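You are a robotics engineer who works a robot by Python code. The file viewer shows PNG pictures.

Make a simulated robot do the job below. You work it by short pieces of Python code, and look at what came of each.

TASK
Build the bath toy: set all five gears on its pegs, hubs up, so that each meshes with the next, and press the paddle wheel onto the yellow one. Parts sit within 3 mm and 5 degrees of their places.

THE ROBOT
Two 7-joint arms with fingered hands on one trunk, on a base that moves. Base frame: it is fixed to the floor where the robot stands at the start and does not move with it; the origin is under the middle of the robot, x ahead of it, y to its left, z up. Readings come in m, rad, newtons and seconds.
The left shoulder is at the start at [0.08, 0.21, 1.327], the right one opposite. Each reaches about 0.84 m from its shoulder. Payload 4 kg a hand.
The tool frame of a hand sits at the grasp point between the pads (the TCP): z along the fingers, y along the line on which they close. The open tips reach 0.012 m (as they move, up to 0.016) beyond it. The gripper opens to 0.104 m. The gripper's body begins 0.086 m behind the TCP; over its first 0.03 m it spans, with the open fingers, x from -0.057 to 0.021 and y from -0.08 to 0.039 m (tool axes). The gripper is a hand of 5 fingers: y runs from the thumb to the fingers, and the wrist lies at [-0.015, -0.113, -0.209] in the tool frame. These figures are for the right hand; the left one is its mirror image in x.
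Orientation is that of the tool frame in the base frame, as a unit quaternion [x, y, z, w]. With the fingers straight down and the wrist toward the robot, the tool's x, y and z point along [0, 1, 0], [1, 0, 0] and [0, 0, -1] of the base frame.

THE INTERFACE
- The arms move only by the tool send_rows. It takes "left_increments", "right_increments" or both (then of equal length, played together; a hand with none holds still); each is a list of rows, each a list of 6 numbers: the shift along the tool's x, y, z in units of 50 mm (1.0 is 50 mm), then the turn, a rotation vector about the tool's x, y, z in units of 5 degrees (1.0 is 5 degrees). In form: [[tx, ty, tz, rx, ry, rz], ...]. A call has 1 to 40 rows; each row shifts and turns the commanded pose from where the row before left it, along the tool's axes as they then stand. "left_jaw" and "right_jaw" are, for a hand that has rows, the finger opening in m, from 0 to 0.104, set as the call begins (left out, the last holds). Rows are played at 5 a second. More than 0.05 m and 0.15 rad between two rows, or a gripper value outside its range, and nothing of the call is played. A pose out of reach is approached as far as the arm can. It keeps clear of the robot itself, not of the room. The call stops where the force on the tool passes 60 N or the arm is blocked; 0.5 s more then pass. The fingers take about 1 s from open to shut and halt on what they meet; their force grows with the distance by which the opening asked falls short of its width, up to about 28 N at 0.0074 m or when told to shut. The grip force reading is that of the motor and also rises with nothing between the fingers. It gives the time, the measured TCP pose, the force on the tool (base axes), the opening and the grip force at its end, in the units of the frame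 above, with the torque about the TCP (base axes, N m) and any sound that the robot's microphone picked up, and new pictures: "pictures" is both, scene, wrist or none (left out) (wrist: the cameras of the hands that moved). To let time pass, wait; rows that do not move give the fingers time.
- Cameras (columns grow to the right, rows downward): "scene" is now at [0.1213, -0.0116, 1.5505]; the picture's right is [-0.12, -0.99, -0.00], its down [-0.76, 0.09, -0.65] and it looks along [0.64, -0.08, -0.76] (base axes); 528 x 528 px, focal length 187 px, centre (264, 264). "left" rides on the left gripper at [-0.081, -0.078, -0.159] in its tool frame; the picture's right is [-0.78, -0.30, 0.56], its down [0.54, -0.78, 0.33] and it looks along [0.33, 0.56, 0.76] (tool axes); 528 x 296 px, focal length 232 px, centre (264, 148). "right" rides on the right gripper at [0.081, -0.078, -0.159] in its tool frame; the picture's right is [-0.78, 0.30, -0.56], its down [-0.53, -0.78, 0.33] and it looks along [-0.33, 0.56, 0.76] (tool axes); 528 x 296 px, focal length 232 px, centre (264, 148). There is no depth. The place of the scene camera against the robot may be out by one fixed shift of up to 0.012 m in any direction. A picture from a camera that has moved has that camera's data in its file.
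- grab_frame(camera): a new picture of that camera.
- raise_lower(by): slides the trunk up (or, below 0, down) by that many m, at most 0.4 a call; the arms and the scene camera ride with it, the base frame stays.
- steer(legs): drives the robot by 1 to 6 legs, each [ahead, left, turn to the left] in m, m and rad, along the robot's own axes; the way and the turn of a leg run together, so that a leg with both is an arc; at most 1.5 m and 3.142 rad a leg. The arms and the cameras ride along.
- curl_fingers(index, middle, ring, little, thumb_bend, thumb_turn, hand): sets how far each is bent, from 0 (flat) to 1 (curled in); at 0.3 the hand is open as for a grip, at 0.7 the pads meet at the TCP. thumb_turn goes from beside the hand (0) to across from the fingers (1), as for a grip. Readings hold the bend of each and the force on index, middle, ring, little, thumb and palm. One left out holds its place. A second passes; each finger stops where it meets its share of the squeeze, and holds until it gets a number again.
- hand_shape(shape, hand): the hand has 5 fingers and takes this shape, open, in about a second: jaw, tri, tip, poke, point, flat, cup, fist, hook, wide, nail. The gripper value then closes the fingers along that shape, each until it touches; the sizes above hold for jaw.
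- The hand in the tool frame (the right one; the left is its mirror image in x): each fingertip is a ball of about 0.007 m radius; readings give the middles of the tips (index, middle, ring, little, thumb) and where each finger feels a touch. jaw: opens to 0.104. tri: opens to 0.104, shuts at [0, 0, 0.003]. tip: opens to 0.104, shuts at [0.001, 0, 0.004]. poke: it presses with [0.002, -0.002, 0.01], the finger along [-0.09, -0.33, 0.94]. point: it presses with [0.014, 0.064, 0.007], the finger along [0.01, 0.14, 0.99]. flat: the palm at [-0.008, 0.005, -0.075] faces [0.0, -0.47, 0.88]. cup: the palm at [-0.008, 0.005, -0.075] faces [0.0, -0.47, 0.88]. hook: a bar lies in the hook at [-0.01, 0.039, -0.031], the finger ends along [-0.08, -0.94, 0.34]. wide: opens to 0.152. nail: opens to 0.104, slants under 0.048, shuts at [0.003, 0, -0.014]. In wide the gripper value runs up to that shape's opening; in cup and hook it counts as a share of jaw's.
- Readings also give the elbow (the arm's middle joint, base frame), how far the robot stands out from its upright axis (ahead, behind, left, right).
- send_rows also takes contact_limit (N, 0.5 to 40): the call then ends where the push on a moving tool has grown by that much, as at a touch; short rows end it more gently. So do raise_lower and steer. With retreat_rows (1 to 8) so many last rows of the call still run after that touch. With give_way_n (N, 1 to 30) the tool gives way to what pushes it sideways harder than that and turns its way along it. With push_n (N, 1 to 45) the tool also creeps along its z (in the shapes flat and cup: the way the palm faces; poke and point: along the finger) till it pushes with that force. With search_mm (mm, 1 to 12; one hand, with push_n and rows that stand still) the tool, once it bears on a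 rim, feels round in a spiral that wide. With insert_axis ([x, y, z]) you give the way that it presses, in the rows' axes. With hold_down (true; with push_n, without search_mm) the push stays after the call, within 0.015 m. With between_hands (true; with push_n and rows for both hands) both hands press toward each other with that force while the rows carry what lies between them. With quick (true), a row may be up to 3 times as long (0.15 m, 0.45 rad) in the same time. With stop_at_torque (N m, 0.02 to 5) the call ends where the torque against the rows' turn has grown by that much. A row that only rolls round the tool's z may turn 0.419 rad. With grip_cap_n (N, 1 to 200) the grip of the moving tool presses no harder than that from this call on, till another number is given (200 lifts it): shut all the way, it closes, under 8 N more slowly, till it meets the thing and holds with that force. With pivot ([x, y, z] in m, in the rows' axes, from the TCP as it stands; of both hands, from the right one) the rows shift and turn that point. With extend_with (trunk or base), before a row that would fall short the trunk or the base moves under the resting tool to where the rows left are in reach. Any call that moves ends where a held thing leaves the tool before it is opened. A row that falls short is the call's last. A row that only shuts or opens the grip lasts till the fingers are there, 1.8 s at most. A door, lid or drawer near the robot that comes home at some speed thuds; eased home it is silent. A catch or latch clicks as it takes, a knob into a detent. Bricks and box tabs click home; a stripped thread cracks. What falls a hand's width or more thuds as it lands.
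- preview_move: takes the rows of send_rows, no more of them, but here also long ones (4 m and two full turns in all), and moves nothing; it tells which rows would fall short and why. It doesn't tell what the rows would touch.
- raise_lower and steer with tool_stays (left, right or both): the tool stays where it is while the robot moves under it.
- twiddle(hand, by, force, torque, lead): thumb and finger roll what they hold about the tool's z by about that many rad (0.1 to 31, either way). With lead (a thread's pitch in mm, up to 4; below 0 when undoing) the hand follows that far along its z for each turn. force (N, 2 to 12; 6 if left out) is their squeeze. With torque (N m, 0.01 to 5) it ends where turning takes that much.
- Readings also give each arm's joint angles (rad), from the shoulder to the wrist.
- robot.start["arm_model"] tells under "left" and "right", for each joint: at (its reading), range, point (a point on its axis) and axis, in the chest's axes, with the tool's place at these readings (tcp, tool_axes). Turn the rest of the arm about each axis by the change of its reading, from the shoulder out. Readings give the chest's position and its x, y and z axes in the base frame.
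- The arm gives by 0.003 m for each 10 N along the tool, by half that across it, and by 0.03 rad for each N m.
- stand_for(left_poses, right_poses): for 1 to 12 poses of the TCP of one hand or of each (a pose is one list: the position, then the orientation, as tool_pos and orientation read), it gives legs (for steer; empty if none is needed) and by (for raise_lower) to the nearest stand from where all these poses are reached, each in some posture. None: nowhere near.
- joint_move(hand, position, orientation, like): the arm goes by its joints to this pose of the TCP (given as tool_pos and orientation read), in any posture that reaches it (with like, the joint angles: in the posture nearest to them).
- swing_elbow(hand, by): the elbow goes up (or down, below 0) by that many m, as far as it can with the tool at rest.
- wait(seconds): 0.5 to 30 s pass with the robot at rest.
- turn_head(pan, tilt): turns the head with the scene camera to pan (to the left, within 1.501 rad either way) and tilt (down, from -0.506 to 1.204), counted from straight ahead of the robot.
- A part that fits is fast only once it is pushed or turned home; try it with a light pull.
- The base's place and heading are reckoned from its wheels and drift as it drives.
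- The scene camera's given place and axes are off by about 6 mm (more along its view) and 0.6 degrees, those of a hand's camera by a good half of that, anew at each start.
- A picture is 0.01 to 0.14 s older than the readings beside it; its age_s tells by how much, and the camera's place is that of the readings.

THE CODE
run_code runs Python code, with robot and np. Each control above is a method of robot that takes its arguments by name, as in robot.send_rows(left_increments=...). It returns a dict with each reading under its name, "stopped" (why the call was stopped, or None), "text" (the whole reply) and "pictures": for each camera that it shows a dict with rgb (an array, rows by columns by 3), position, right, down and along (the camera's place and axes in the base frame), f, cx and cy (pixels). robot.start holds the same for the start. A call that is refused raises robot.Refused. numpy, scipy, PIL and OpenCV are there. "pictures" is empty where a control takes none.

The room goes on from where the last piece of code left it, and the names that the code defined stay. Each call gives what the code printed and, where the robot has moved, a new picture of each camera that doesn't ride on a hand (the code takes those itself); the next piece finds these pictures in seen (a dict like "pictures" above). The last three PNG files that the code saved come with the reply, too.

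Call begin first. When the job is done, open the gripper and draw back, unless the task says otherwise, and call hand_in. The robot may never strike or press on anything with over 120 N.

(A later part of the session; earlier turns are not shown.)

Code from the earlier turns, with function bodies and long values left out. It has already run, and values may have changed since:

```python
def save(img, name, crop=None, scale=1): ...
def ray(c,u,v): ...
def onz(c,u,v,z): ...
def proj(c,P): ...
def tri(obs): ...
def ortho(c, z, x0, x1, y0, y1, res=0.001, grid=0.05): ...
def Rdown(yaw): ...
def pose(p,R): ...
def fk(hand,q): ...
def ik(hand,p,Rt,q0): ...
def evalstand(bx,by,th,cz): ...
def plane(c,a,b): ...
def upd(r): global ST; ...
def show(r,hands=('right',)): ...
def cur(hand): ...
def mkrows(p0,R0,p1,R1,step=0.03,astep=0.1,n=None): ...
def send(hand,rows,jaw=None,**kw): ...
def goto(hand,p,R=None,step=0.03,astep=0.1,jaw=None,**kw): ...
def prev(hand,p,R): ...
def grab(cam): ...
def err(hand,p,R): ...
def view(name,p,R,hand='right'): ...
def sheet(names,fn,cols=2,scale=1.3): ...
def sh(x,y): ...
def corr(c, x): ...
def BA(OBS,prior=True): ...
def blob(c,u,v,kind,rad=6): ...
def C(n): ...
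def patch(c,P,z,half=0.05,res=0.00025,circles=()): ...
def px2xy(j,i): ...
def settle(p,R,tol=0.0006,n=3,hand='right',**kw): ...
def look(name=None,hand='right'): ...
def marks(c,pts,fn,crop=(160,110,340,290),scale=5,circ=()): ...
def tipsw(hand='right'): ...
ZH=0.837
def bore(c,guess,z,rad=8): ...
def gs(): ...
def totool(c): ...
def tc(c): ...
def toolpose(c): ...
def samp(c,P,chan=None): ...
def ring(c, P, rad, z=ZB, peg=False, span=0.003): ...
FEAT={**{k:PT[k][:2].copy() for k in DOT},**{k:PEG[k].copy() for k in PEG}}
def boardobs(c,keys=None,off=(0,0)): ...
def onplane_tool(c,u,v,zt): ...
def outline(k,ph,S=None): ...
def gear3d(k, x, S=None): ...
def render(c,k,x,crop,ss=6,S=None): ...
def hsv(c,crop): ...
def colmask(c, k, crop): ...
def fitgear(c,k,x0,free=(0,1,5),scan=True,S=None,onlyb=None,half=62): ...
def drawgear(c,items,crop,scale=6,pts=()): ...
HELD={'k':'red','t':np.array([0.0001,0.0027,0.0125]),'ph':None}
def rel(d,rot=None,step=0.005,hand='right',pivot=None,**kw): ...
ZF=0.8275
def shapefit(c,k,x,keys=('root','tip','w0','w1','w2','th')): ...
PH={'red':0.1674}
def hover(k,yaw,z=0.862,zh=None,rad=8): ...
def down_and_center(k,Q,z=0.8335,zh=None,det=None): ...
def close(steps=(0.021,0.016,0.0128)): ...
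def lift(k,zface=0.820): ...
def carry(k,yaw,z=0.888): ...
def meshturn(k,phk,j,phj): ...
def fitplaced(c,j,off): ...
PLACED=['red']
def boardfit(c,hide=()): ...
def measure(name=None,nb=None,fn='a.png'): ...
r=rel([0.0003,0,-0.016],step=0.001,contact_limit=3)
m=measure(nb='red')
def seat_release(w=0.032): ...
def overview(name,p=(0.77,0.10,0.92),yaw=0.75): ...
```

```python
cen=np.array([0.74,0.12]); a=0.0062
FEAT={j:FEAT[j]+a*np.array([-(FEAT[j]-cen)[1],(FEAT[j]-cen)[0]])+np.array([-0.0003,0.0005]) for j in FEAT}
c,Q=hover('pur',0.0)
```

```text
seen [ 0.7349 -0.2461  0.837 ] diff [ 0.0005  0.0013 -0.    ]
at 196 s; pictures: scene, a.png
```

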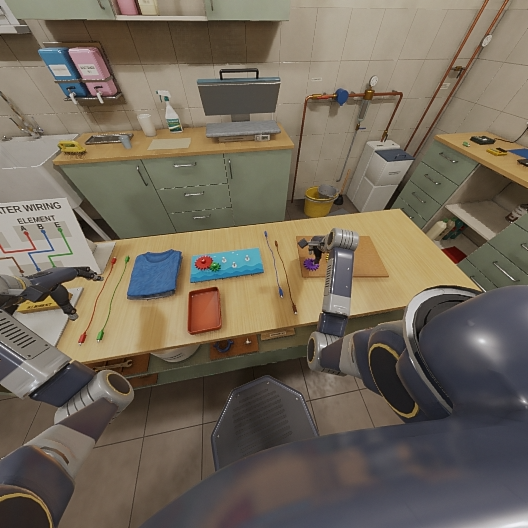

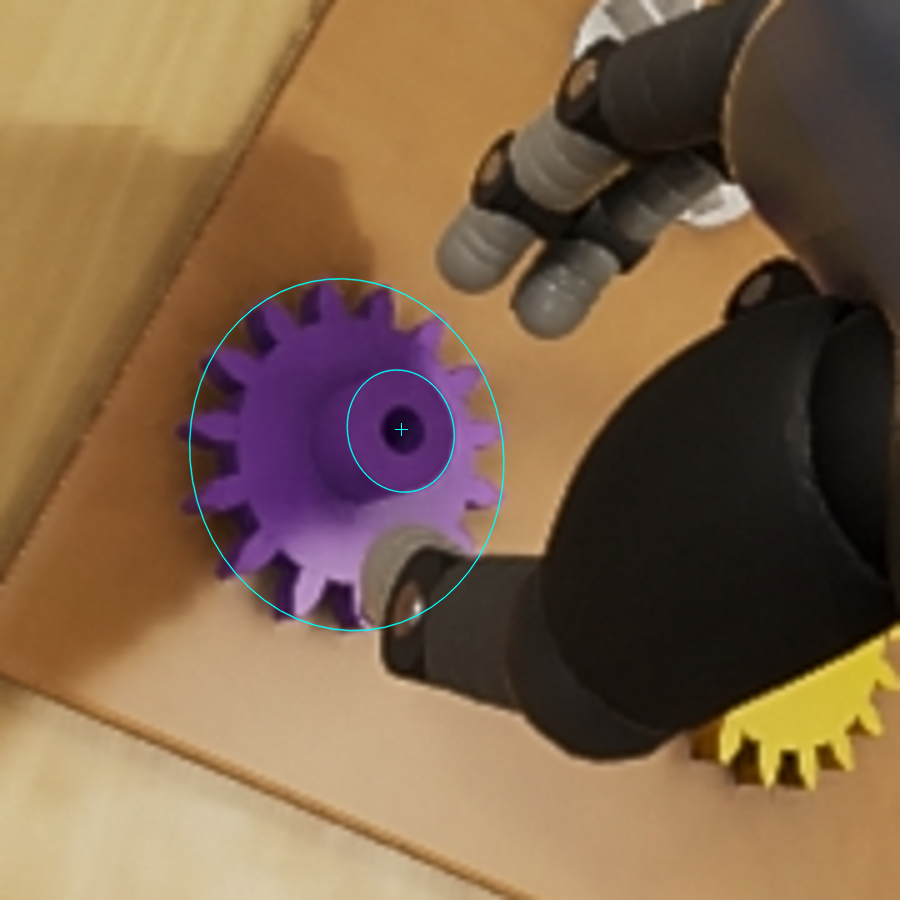

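```python
c,Q=down_and_center('pur',Q)
ok=close(); print(ok)
if ok:
    lift('pur'); HELD['ph']=None
    carry('pur',0.6)
    m=measure(nb='grn',fn='b.png')
```

```text
hub in tool [ 0.0013  0.0002 -0.0052] z 0.8317649953312873 [0.7337, -0.2473, 0.8332]
hub in tool [-0.0003  0.0026 -0.0021] z 0.8348796729530483 [0.7323, -0.2459, 0.8336]
hub in tool [ 0.0009  0.0012 -0.0048] z 0.8322029239833735 [0.733, -0.2463, 0.8322]
w 0.0188 gf 0.9 ff [0.3, 0.2, 0.0, 0.1, 0.3, 0.1] tips [[0.0081, 0.015, 0.0033], [-0.0078, 0.0143, 0.0039], [0.0008, -0.0184, 0.0036]]
w 0.0174 gf 4.1 ff [1.4, 1.5, 0.0, 0.0, 2.5, 0.0] tips [[0.0092, 0.0142, 0.0039], [-0.0092, 0.0137, 0.0027], [0.0006, -0.0171, 0.0034]]
w 0.0156 gf 8.2 ff [3.6, 4.7, 0.0, 0.0, 6.6, 0.0] tips [[0.0085, 0.0131, 0.0033], [-0.0091, 0.0134, 0.0034], [0.0007, -0.0166, 0.0023]]
w 0.0141 gf 7.1 ff [4.7, 5.6, 0.0, 0.0, 7.6, 0.0] tips [[0.0084, 0.013, 0.0035], [-0.0091, 0.0134, 0.0034], [0.0007, -0.0166, 0.0023]]
True
pick pose [ 0.7331 -0.2459  0.8335] axis [0.0068 0.0047 1.    ]
w 0.0154 gf 10.5 ff [5.2, 6.3, 0.0, 0.0, 8.4, 0.0] tips [[0.0082, 0.0129, 0.0041], [-0.009, 0.0123, 0.0027], [-0.0005, -0.0164, 0.0018]]
[0.     0.0025 0.0135]
w 0.0149 gf 8.5 ff [4.8, 4.9, 0.1, 0.0, 7.0, 0.0] tips [[0.0078, 0.013, 0.0045], [-0.0083, 0.0131, 0.004], [0.0001, -0.0156, 0.0034]]
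w 0.0149 gf 8.4 ff [4.8, 4.9, 0.1, 0.1, 6.8, 0.1] tips [[0.0078, 0.013, 0.0045], [-0.0083, 0.0131, 0.004], [0.0001, -0.0156, 0.0034]]
 board shift mm [-1.0694  0.4197] rot 0.0009 scale 0.0013 resid {'d2': [-0.2, 0.0], 'org': [0.0, -0.0], 'yel': [0.0, -0.1], 'red': [0.3, 0.3], 'grn': [0.2, -0.2]}
 gear [0.7515 0.1288 0.8736 0.     0.     0.6682] res 17.8 in tool [0.0008 0.0001 0.0135] phase in tool 0.069 yaw 0.600
 neighbour phase 0.732
 need mm [ 2.0787 -0.2426] turn 0.181 bottom z 0.8641 tilt [-0.0029  0.0005] F [0.05, 0.25, -0.15]
at 218 s; pictures: scene, a.png, b.png
```

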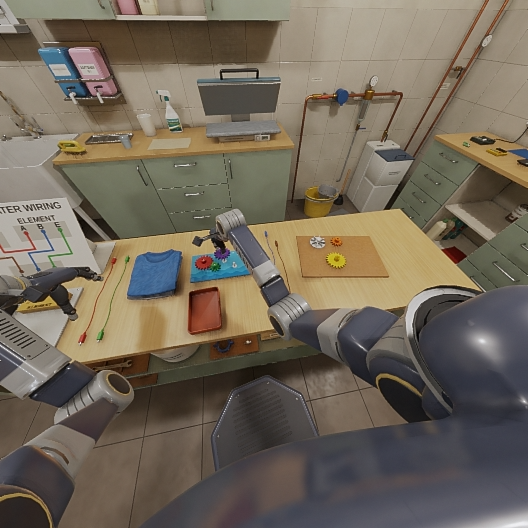

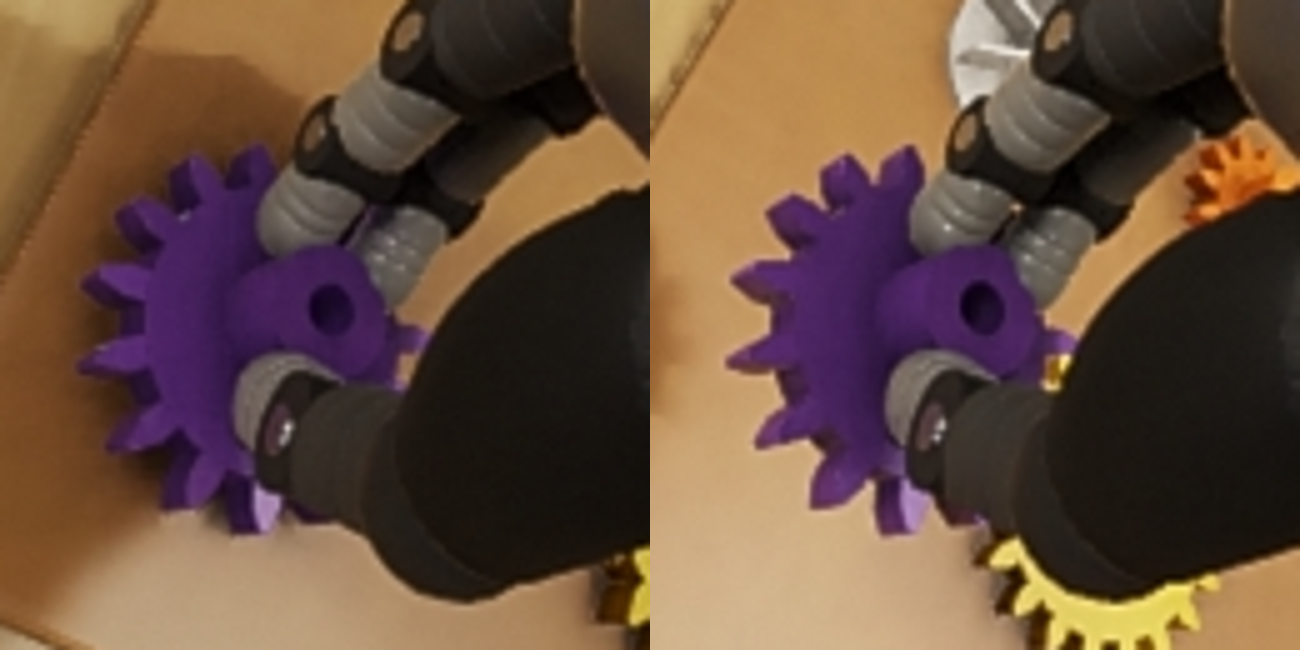

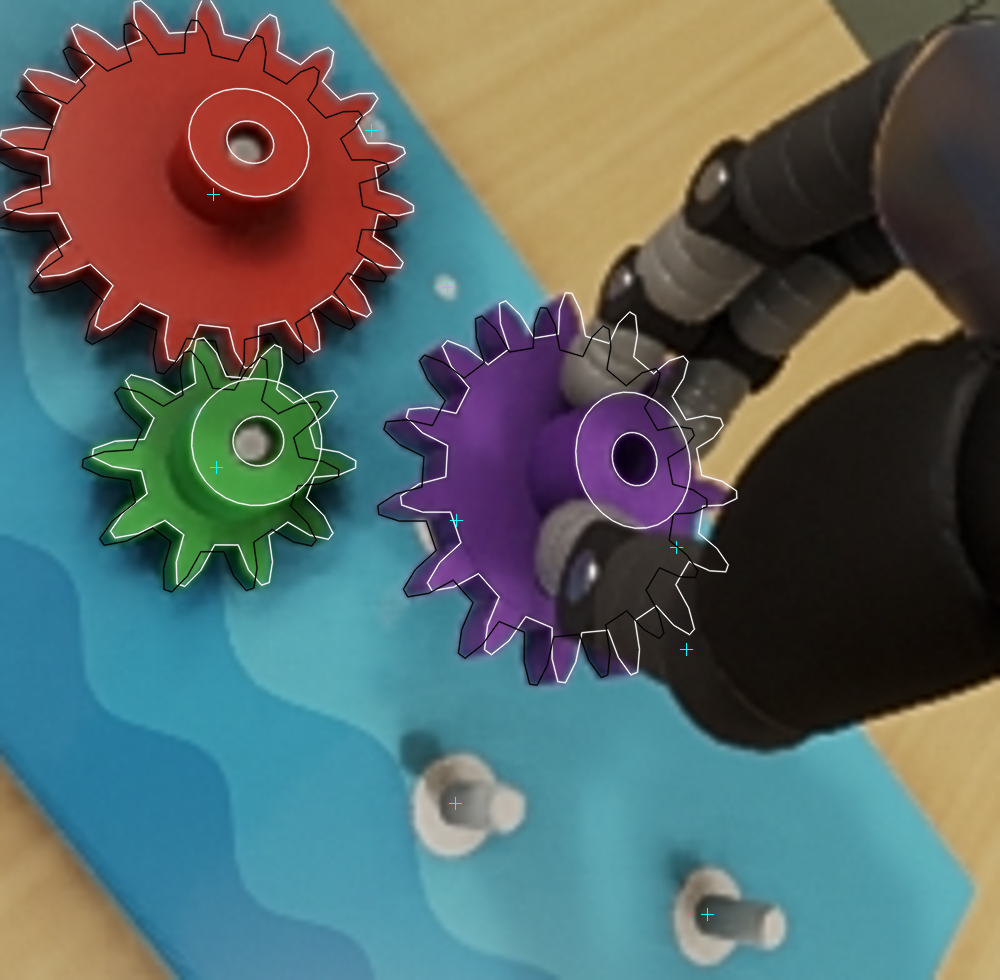

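```python
def aim(m,b=0.0005):
    h=m['yaw']-0.53; return m['d']+b*np.array([np.cos(h),np.sin(h)])
def approach(nb,m):
    HELD['ph']=m['x'][5]-m['yaw']; HELD['t'][:2]=m['t'][:2]
    d=aim(m); rel([d[0],d[1],0],rot=[0,0,m['turn']],pivot=m['t'])
    m=measure(nb=nb,fn=None); d=aim(m)
    rel([d[0],d[1],0.8485-(m['x'][2]-0.0095)],rot=[0,0,m['turn']],pivot=m['t'],contact_limit=3)
    m=measure(nb=nb,fn=None); d=aim(m)
    rel([d[0],d[1],0.8430-(m['x'][2]-0.0095)],step=0.001,contact_limit=3)
    m=measure(nb=nb,fn=None); d=aim(m)*0.7
    r=rel([d[0],d[1],0.8335-(m['x'][2]-0.0095)],step=0.001,contact_limit=3); show(r)
    return measure(nb=nb)
m=approach('grn',m)
```

```text
board shift mm [0.3556 0.5339] rot -0.0001 scale -0.0007 resid {'d2': [-0.2, 0.1], 'd4': [-0.1, 0.1], 'org': [0.1, -0.2], 'red': [0.3, 0.3], 'grn': [0.3, -0.2]}
 gear [0.7558 0.1285 0.8728 0.     0.     0.884 ] res 15.9 in tool [ 0.0004 -0.0001  0.0135] phase in tool 0.107 yaw 0.777
 neighbour phase 0.733
 need mm [-0.8906  0.155 ] turn -0.035 bottom z 0.8633 tilt [-0.0012  0.0023] F [0.02, 0.15, -0.13]
 board shift mm [ 0.9121 -0.4393] rot 0.0013 scale 0.0022 resid {'d2': [-0.1, 0.0], 'org': [-0.0, -0.1], 'red': [0.2, 0.4], 'grn': [0.2, -0.1]}
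 gear [0.7559 0.1285 0.8591 0.     0.     0.8209] res 32.8 in tool [0.0011 0.0001 0.0135] phase in tool 0.078 yaw 0.743
 neighbour phase 0.733
 need mm [-0.386  -0.7812] turn 0.028 bottom z 0.8496 tilt [-0.003 -0.006] F [0.0, 0.15, -0.26]
 board shift mm [-0.4538 -0.107 ] rot -0.0004 scale 0.0001 resid {'d2': [-0.2, -0.1], 'org': [0.0, -0.1], 'red': [0.2, 0.4], 'grn': [0.2, -0.1]}
 gear [0.7541 0.1281 0.8522 0.     0.     0.8126] res 42.7 in tool [0.0012 0.0002 0.0135] phase in tool 0.072 yaw 0.741
 neighbour phase 0.729
 need mm [ 0.0355 -0.0982] turn 0.039 bottom z 0.8427 tilt [-0.0017 -0.0058] F [-0.48, 0.09, -0.12]
stopped: None  t= 226.7
right pos [0.7539, 0.1261, 0.857] q [0.402, 0.916, -0.001, 0.002] F [0.7, -0.3, -0.2] T [0.03, -0.02, -0.02] w 0.015 gf 8.2 ff [4.5, 5.2, 0.0, 0.0, 6.7, 0.1]
right_touch [[0.0056, 0.0107, 0.004], [-0.0065, 0.0084, 0.004], None, None, [0.0005, -0.0099, 0.0022]]
 board shift mm [-0.6573 -0.5473] rot 0.0002 scale -0.0015 resid {'d2': [-0.2, -0.1], 'org': [0.0, 0.0], 'red': [0.2, 0.2], 'grn': [0.2, -0.1]}
 gear [0.7552 0.127  0.8426 0.     0.     0.8012] res 51.1 in tool [0.0011 0.001  0.0135] phase in tool 0.060 yaw 0.741
 neighbour phase 0.729
 need mm [-1.2878  0.551 ] turn 0.050 bottom z 0.8331 tilt [-0.0017 -0.007 ] F [0.12, 1.17, -0.5]
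at 227 s; pictures: scene, a.png
```

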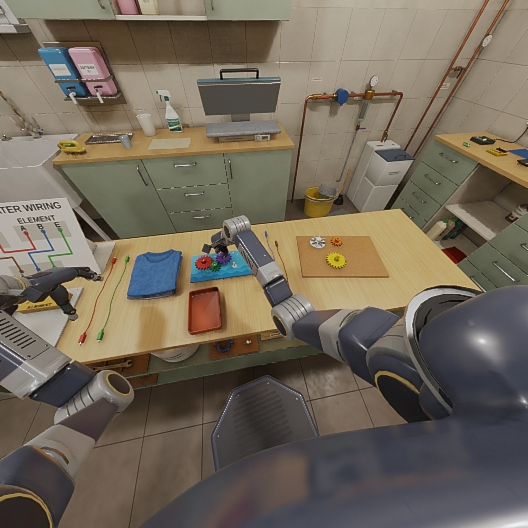

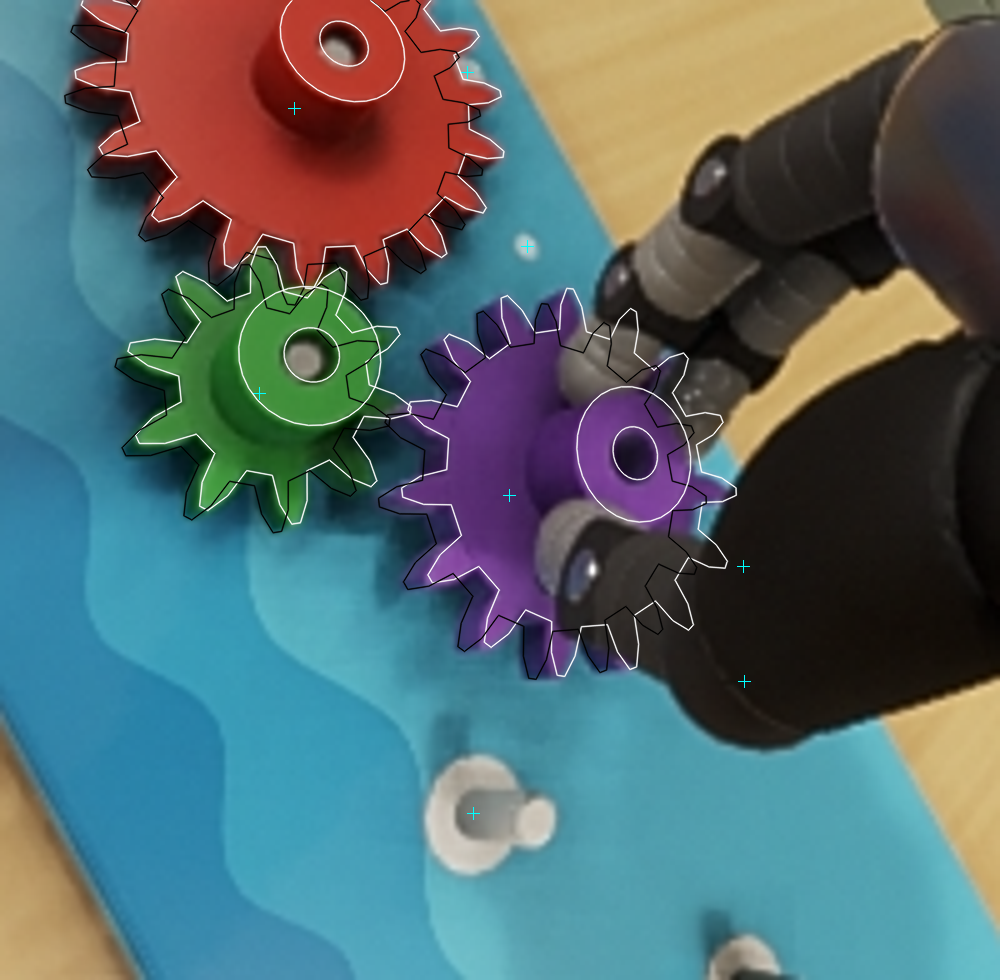

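```python
rel([0,0.0003,0],rot=[0,0,0.033],pivot=m['t'])
r=rel([0,0,-0.0175],step=0.001,contact_limit=3); show(r)
m=measure(nb='grn')
```

```text
STOPPED: stopped in row 18 (right hand): the force on the tool changed by as much as was asked; the commanded pose now lies on the row's line, as far along as the tool got
stopped: stopped in row 18 (right hand): the force on the tool changed by as much as was asked; the commanded pose now lies on the row's line, as far along as the tool got  t= 232.1
right pos [0.7546, 0.1249, 0.8411] q [0.387, 0.922, -0.001, 0.004] F [0.5, -0.5, 0.8] T [-0.02, -0.04, -0.01] w 0.0151 gf 8.7 ff [4.4, 5.5, 0.0, 0.1, 6.9, 0.0]
right_touch [[0.0055, 0.0101, 0.0041], [-0.0063, 0.0086, 0.0036], None, None, [0.0015, -0.0108, 0.0027]]
 board shift mm [-0.7317  0.3126] rot 0.0010 scale 0.0009 resid {'d2': [-0.2, -0.1], 'org': [0.1, -0.1], 'red': [0.2, 0.4], 'grn': [0.2, 0.0]}
 gear [0.7546 0.128  0.8274 0.     0.     0.8421] res 63.1 in tool [0.0008 0.0008 0.0135] phase in tool 0.066 yaw 0.776
 neighbour phase 0.734
 need mm [-0.6768  0.3797] turn 0.006 bottom z 0.8179 tilt [-0.0031 -0.0042] F [0.98, 0.48, 0.67]
at 233 s; pictures: scene, a.png
```

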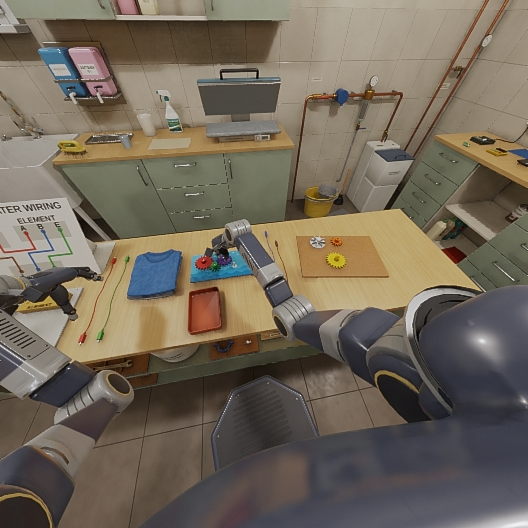

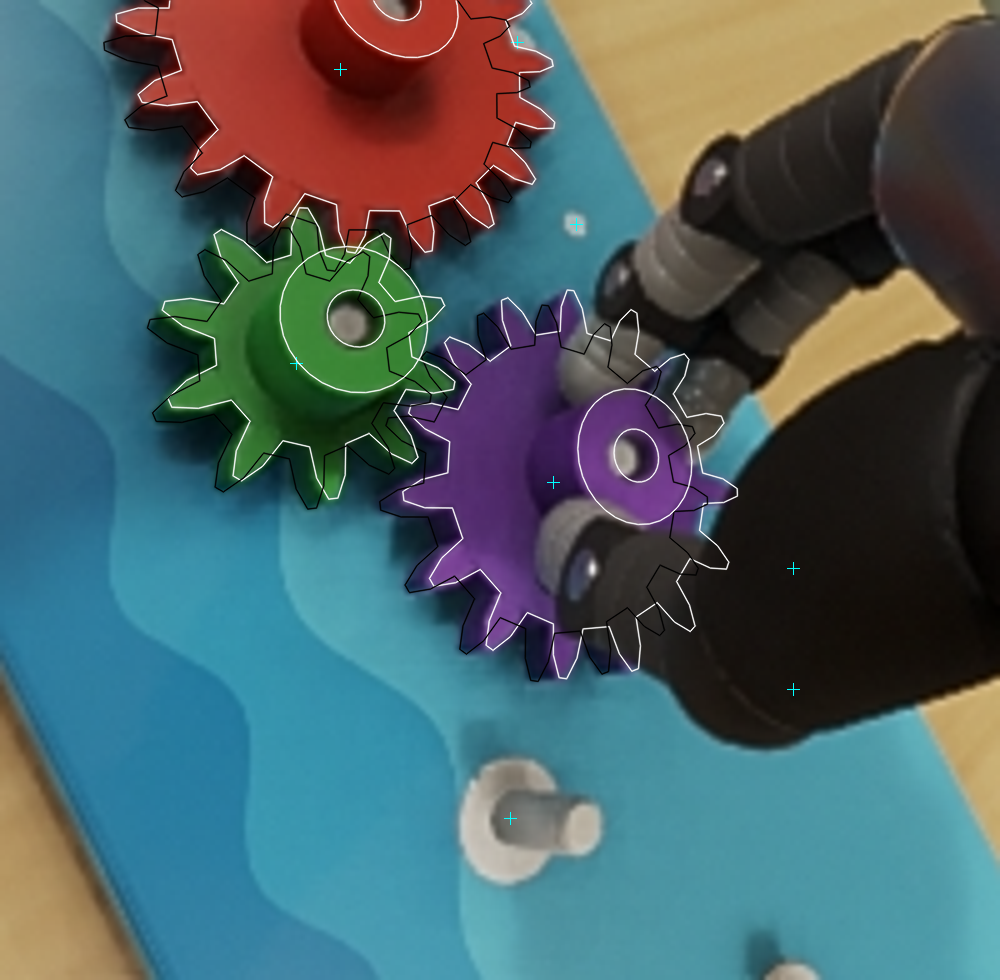

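```python
send('right',[[0]*6]*5,jaw=0.032); gs(); rel([0,0,0.05],step=0.008,contact_limit=5)
PLACED.append('pur'); PH['pur']=m['x'][5]
c,F,xs=overview('s_pur',p=(0.78,0.07,0.92),yaw=0.65)
import shutil; shutil.copy('a.png','c.png')
c,Q=hover('org',-0.25)
```

```text
w 0.0324 gf 0.0 ff [0.0, 0.0, 0.0, 0.1, 0.0, 0.0] tips [[0.0087, 0.0232, 0.0039], [-0.009, 0.0234, 0.0038], [-0.0001, -0.0232, 0.0032]]
 board shift mm [ 0.3892 -0.3791] rot -0.0011 scale 0.0030 resid {'d2': [-0.1, -0.2], 'd3': [0.0, -0.0], 'd4': [0.0, 0.0], 'org': [0.0, -0.1], 'yel': [-0.0, -0.0], 'red': [-0.1, 0.3], 'grn': [0.1, 0.3], 'pur': [0.2, 0.1]}
red [0.7412 0.211  0.8275 0.     0.     0.1687] [-0.1  0.3]
grn [0.7171 0.1605 0.8275 0.     0.     0.7295] [0.1 0.3]
pur [0.7553 0.1279 0.8275 0.     0.     0.8443] [0.2 0.1]
mesh red grn -0.082
mesh grn pur 0.007
seen [ 0.8678 -0.3843  0.837 ] diff [ 0.0001  0.0018 -0.0015]
at 245 s; pictures: scene, b.png, c.png, a.png
```

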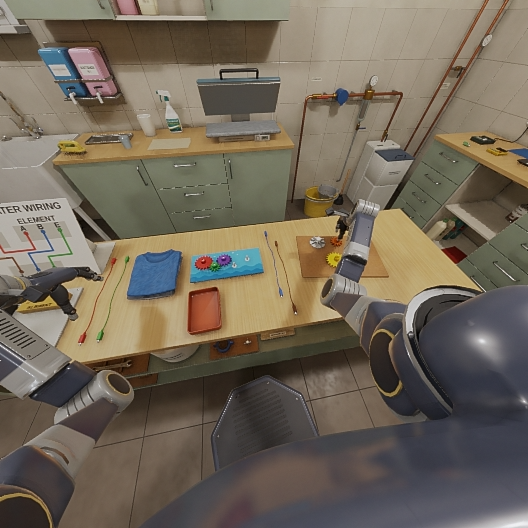

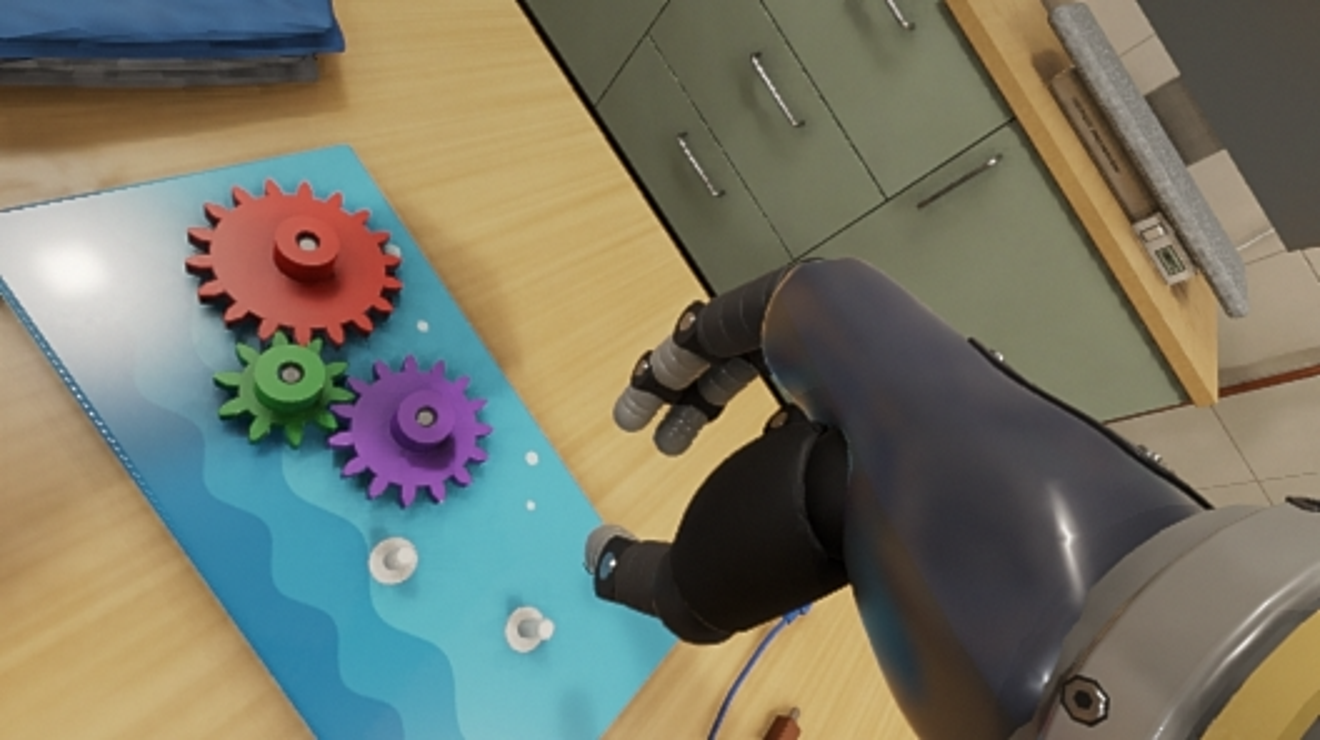

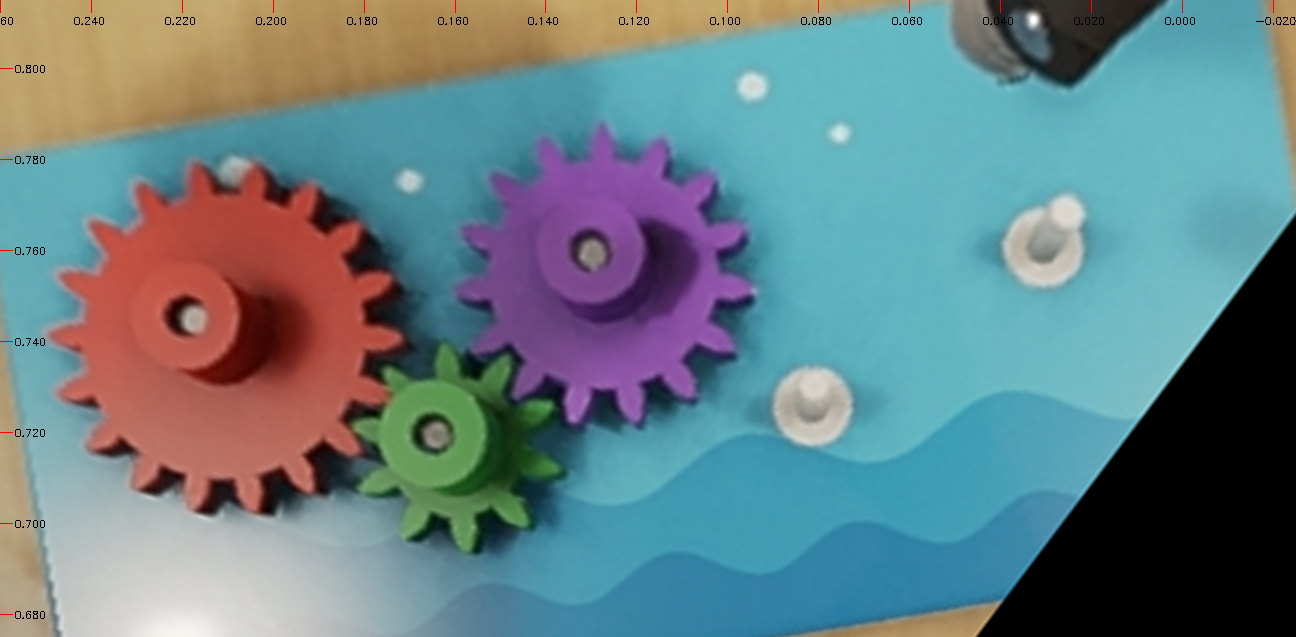

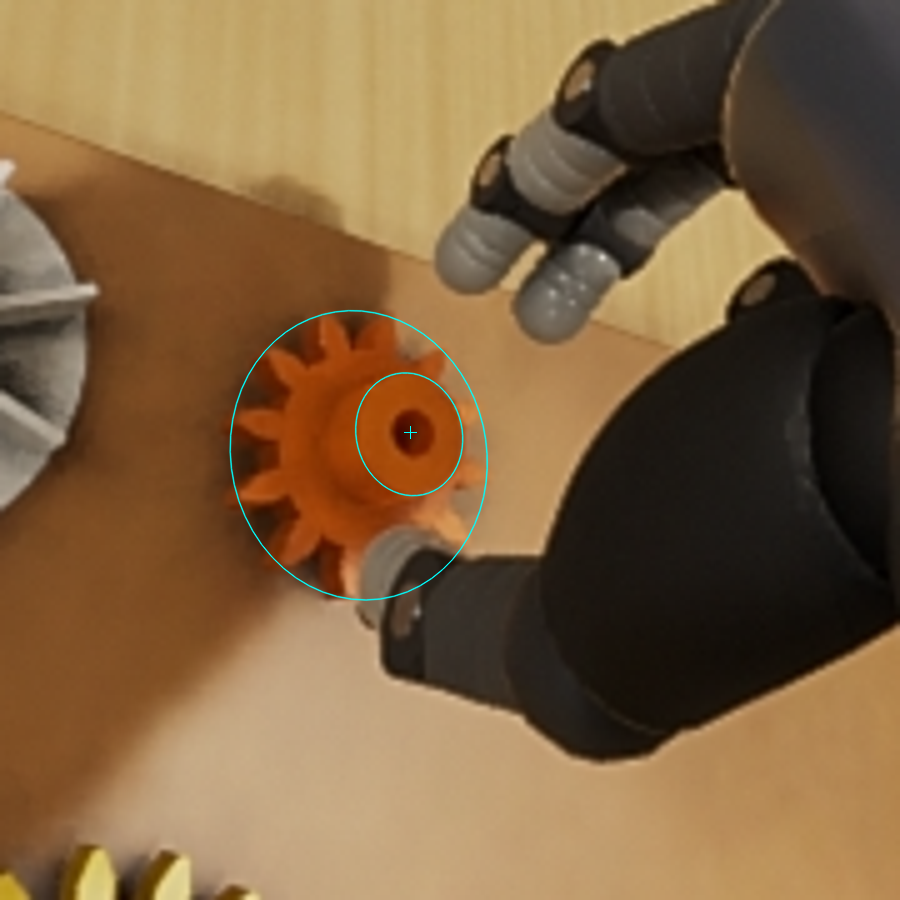

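```python
c,Q=down_and_center('org',Q)
ok=close(); print(ok)
if ok:
    lift('org'); HELD['ph']=None
    carry('org',0.55)
    m=measure(nb='pur',fn='b.png')
```

```text
hub in tool [ 0.0005  0.0015 -0.0049] z 0.8320771567435505 [0.8666, -0.3853, 0.8319]
hub in tool [ 0.0003  0.0016 -0.0032] z 0.8338281634590615 [0.8667, -0.3851, 0.8345]
w 0.0207 gf 0.0 ff [0.0, 0.0, 0.1, 0.0, 0.0, 0.1] tips [[0.0081, 0.0164, 0.0028], [-0.009, 0.0178, 0.0042], [0.0, -0.0188, 0.0033]]
w 0.0171 gf 2.4 ff [0.3, 2.2, 0.0, 0.0, 2.3, 0.1] tips [[0.009, 0.0142, 0.0036], [-0.0086, 0.0157, 0.0036], [-0.0002, -0.0149, 0.0024]]
w 0.0162 gf 10.3 ff [3.4, 6.9, 0.0, 0.0, 9.1, 0.1] tips [[0.0085, 0.014, 0.0018], [-0.0081, 0.0166, 0.0048], [-0.0003, -0.0126, 0.0017]]
w 0.0166 gf 9.6 ff [1.6, 5.6, 0.0, 0.1, 6.5, 0.0] tips [[0.0085, 0.014, 0.0018], [-0.0091, 0.0155, 0.0039], [0.0007, -0.014, 0.0029]]
False
at 255 s; pictures: scene
```

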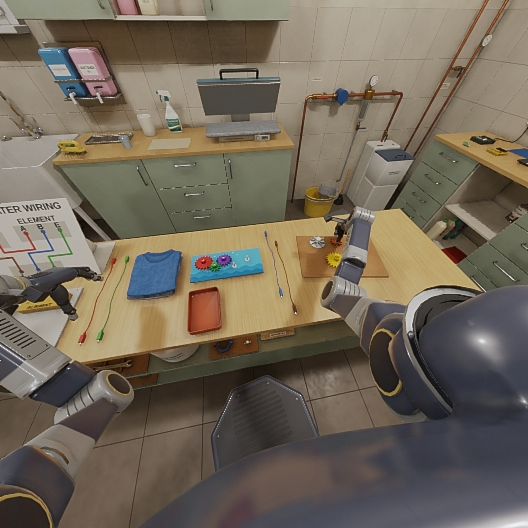

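```python
send('right',[[0]*6]*4,jaw=0.028)
c=look(); Q=bore(c,Q,ZH); pt,Rt=toolpose(c); t=Rt.T@(Q-pt); print(t,pt)
d=Rt@np.array([t[0]-0.0012,t[1]-0.0015,0]); rel([d[0],d[1],0])
c=look(); Q=bore(c,Q,ZH); pt,Rt=toolpose(c); t=Rt.T@(Q-pt); print(t,pt)
ok=close(); print(ok)
if ok:
    lift('org'); HELD['ph']=None
    carry('org',0.55)
    m=measure(nb='pur',fn='b.png')
else:
    c=look(); marks(c,[],'a.png')
```

```text
[ 0.0003  0.0011 -0.0033] [ 0.8663 -0.3848  0.8337]
[ 0.0015  0.0019 -0.0028] [ 0.8657 -0.3863  0.8342]
w 0.0178 gf 0.8 ff [0.2, 1.3, 0.0, 0.1, 1.1, 0.0] tips [[0.0086, 0.016, 0.0038], [-0.0084, 0.0159, 0.0037], [-0.0001, -0.0164, 0.003]]
w 0.0172 gf 1.9 ff [0.6, 1.9, 0.1, 0.0, 2.4, 0.0] tips [[0.0088, 0.0151, 0.0046], [-0.0084, 0.0159, 0.0037], [0.0008, -0.0147, 0.0036]]
w 0.016 gf 7.0 ff [1.7, 4.8, 0.1, 0.0, 6.3, 0.0] tips [[0.0093, 0.0139, 0.0047], [-0.0083, 0.0156, 0.0043], [-0.0006, -0.014, 0.0017]]
w 0.0162 gf 8.7 ff [2.2, 5.9, 0.0, 0.0, 8.2, 0.0] tips [[0.0093, 0.0139, 0.0047], [-0.0083, 0.0156, 0.0043], [0.0005, -0.0138, 0.0021]]
True
pick pose [ 0.8657 -0.3864  0.8344] axis [-0.0026 -0.0041  1.    ]
w 0.0168 gf 10.7 ff [2.6, 7.2, 0.0, 0.1, 9.5, 0.0] tips [[0.0093, 0.0139, 0.0047], [-0.0083, 0.0156, 0.0043], [0.0006, -0.0124, 0.0018]]
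[0.     0.0025 0.0144]
w 0.0155 gf 8.9 ff [2.6, 7.1, 0.0, 0.0, 9.3, 0.0] tips [[0.0082, 0.0149, 0.0043], [-0.0092, 0.0149, 0.0031], [-0.0001, -0.014, 0.0024]]
w 0.0162 gf 8.9 ff [2.3, 6.5, 0.0, 0.0, 7.9, 0.1] tips [[0.0082, 0.0149, 0.0043], [-0.0079, 0.015, 0.0041], [-0.0001, -0.014, 0.0024]]
 board shift mm [-1.0608  0.1737] rot -0.0016 scale 0.0012 resid {'d2': [-0.1, 0.1], 'org': [-0.1, -0.1], 'red': [0.1, 0.2], 'grn': [0.5, -0.0], 'pur': [-0.0, -0.1]}
 gear [0.7262 0.082  0.874  0.     0.     0.7149] res 193.3 in tool [-0.0003  0.0018  0.0144] phase in tool 0.165 yaw 0.550
 neighbour phase 0.833
 need mm [-0.077  -0.1271] turn 0.054 bottom z 0.8645 tilt [-0.0011  0.0012] F [0.22, 0.22, -0.06]
at 276 s; pictures: scene, a.png, b.png
```

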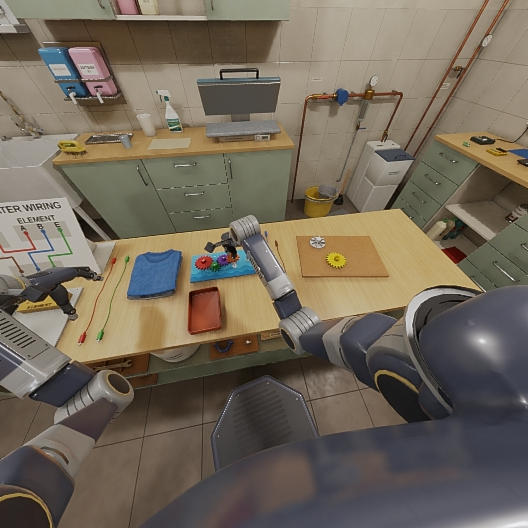

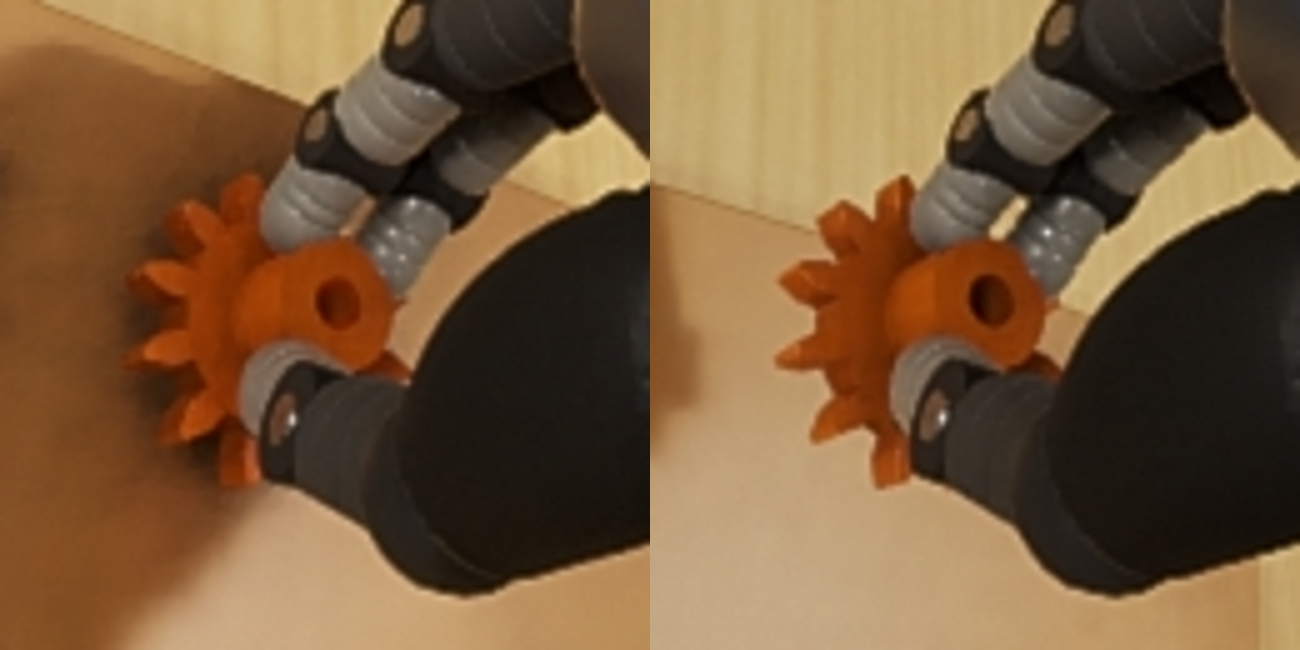

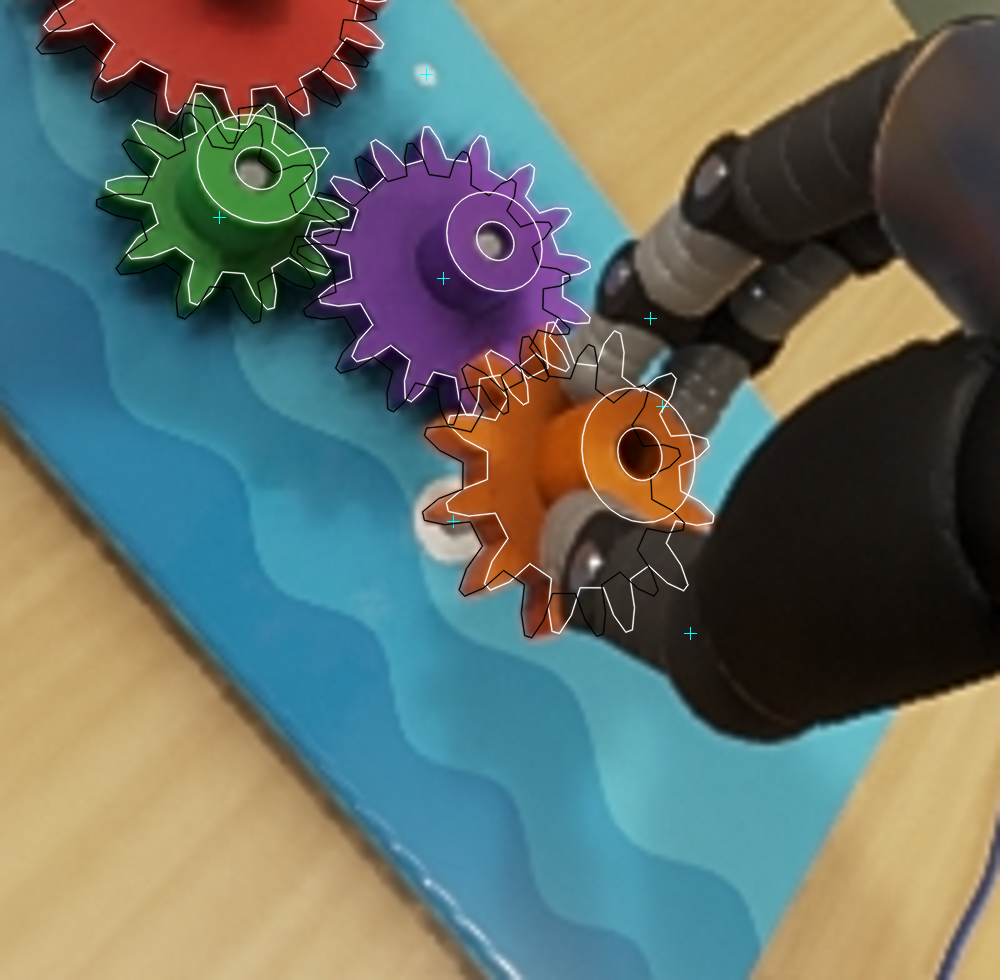

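```python
m=approach('pur',m); gs()
```

```text
board shift mm [-0.3822  0.1305] rot -0.0036 scale 0.0037 resid {'d2': [-0.1, 0.1], 'org': [-0.1, -0.1], 'red': [-0.1, 0.3], 'grn': [0.5, -0.1], 'pur': [0.1, -0.2]}
 gear [0.7261 0.0831 0.8751 0.     0.     0.7266] res 152.8 in tool [-0.0004  0.0021  0.0144] phase in tool 0.124 yaw 0.603
 neighbour phase 0.837
 need mm [ 0.5822 -1.3026] turn 0.037 bottom z 0.8656 tilt [-0.0044  0.0014] F [-0.11, -0.05, -0.07]
 board shift mm [-0.6556  0.0636] rot 0.0004 scale -0.0008 resid {'d2': [-0.1, -0.0], 'red': [-0.0, 0.2], 'grn': [0.4, 0.1], 'pur': [0.1, -0.2]}
 gear [0.7274 0.0813 0.8564 0.     0.     0.7634] res 242.9 in tool [-0.0007  0.002   0.0144] phase in tool 0.122 yaw 0.642
 neighbour phase 0.841
 need mm [-0.7827  0.5533] turn -0.004 bottom z 0.8469 tilt [-0.0074  0.0028] F [-0.36, -0.26, -0.19]
 board shift mm [-0.5114  0.5475] rot -0.0016 scale -0.0039 resid {'d2': [0.1, -0.2], 'd4': [-0.1, 0.3], 'red': [-0.2, 0.4], 'grn': [0.1, -0.1], 'pur': [0.1, -0.7]}
 gear [0.726  0.0824 0.8538 0.     0.     0.7933] res 220.2 in tool [-0.      0.0022  0.0144] phase in tool 0.151 yaw 0.642
 neighbour phase 0.839
 need mm [0.7544 0.0671] turn -0.033 bottom z 0.8443 tilt [-0.0064  0.0036] F [-0.24, -0.11, -0.37]
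stopped: None  t= 283.7
right pos [0.7244, 0.0806, 0.8573] q [0.449, 0.894, -0.004, 0.0] F [0.9, -0.3, 0.5] T [-0.03, -0.03, 0.0] w 0.0157 gf 7.0 ff [1.5, 5.6, 0.1, 0.0, 6.4, 0.0]
right_touch [[0.0057, 0.0087, 0.0032], [-0.0076, 0.0107, 0.0048], None, None, [-0.0006, -0.0088, 0.0045]]
 board shift mm [-0.5722  0.1172] rot -0.0008 scale -0.0013 resid {'d2': [-0.1, -0.1], 'd4': [0.1, 0.0], 'red': [0.0, 0.2], 'grn': [0.4, 0.2], 'pur': [-0.3, -0.2]}
 gear [0.728  0.0824 0.842  0.     0.     0.7509] res 211.9 in tool [-0.001   0.0022  0.0144] phase in tool 0.110 yaw 0.641
 neighbour phase 0.833
 need mm [-1.3266 -0.4367] turn 0.017 bottom z 0.8325 tilt [-0.0072  0.0048] F [0.4, -0.05, -0.26]
w 0.0157 gf 7.1 ff [1.4, 5.6, 0.1, 0.0, 6.4, 0.0] tips [[0.0089, 0.013, 0.0031], [-0.009, 0.0151, 0.004], [0.0007, -0.0139, 0.0028]]
at 284 s; pictures: scene, a.png
```

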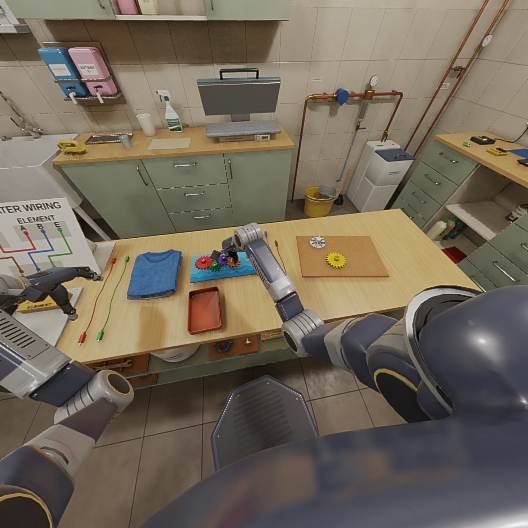

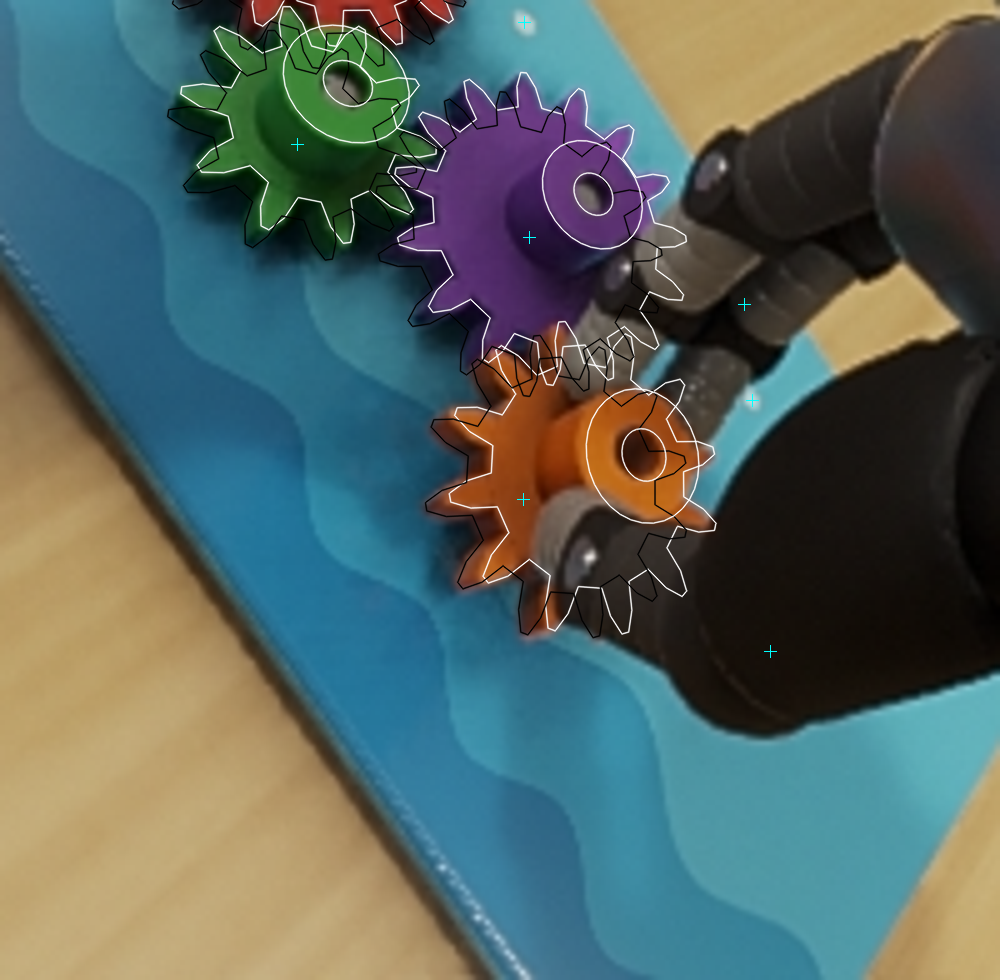

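```python
r=rel([0,0,-0.018],step=0.001,contact_limit=3); show(r)
m=measure(nb='pur'); gs()
```

```text
STOPPED: stopped in row 19 (right hand): the force on the tool changed by as much as was asked; the commanded pose now lies on the row's line, as far along as the tool got
stopped: stopped in row 19 (right hand): the force on the tool changed by as much as was asked; the commanded pose now lies on the row's line, as far along as the tool got  t= 288.7
right pos [0.7251, 0.0819, 0.8414] q [0.449, 0.894, -0.004, 0.0] F [-0.2, -0.6, 0.9] T [-0.03, -0.02, 0.01] w 0.0147 gf 8.8 ff [2.1, 7.0, 0.0, 0.0, 8.0, 0.0]
right_touch [[0.0063, 0.0093, 0.0037], [-0.0076, 0.0113, 0.0044], None, None, [-0.0013, -0.0086, 0.0031]]
 board shift mm [-1.3058  1.3225] rot -0.0000 scale -0.0014 resid {'d2': [-0.1, -0.0], 'd4': [-0.0, 0.1], 'red': [0.0, 0.3], 'grn': [0.4, -0.0], 'pur': [-0.1, -0.6]}
 gear [0.727  0.083  0.8267 0.     0.     0.772 ] res 369.7 in tool [-0.0008  0.002   0.0144] phase in tool 0.130 yaw 0.642
 neighbour phase 0.841
 need mm [-1.0066  0.1303] turn -0.014 bottom z 0.8172 tilt [-0.0046  0.0023] F [0.58, 0.23, 0.93]
w 0.0148 gf 6.7 ff [1.7, 6.5, 0.0, 0.1, 7.3, 0.0] tips [[0.0089, 0.013, 0.0031], [-0.0092, 0.015, 0.0039], [0.001, -0.0144, 0.003]]
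at 289 s; pictures: scene, a.png
```

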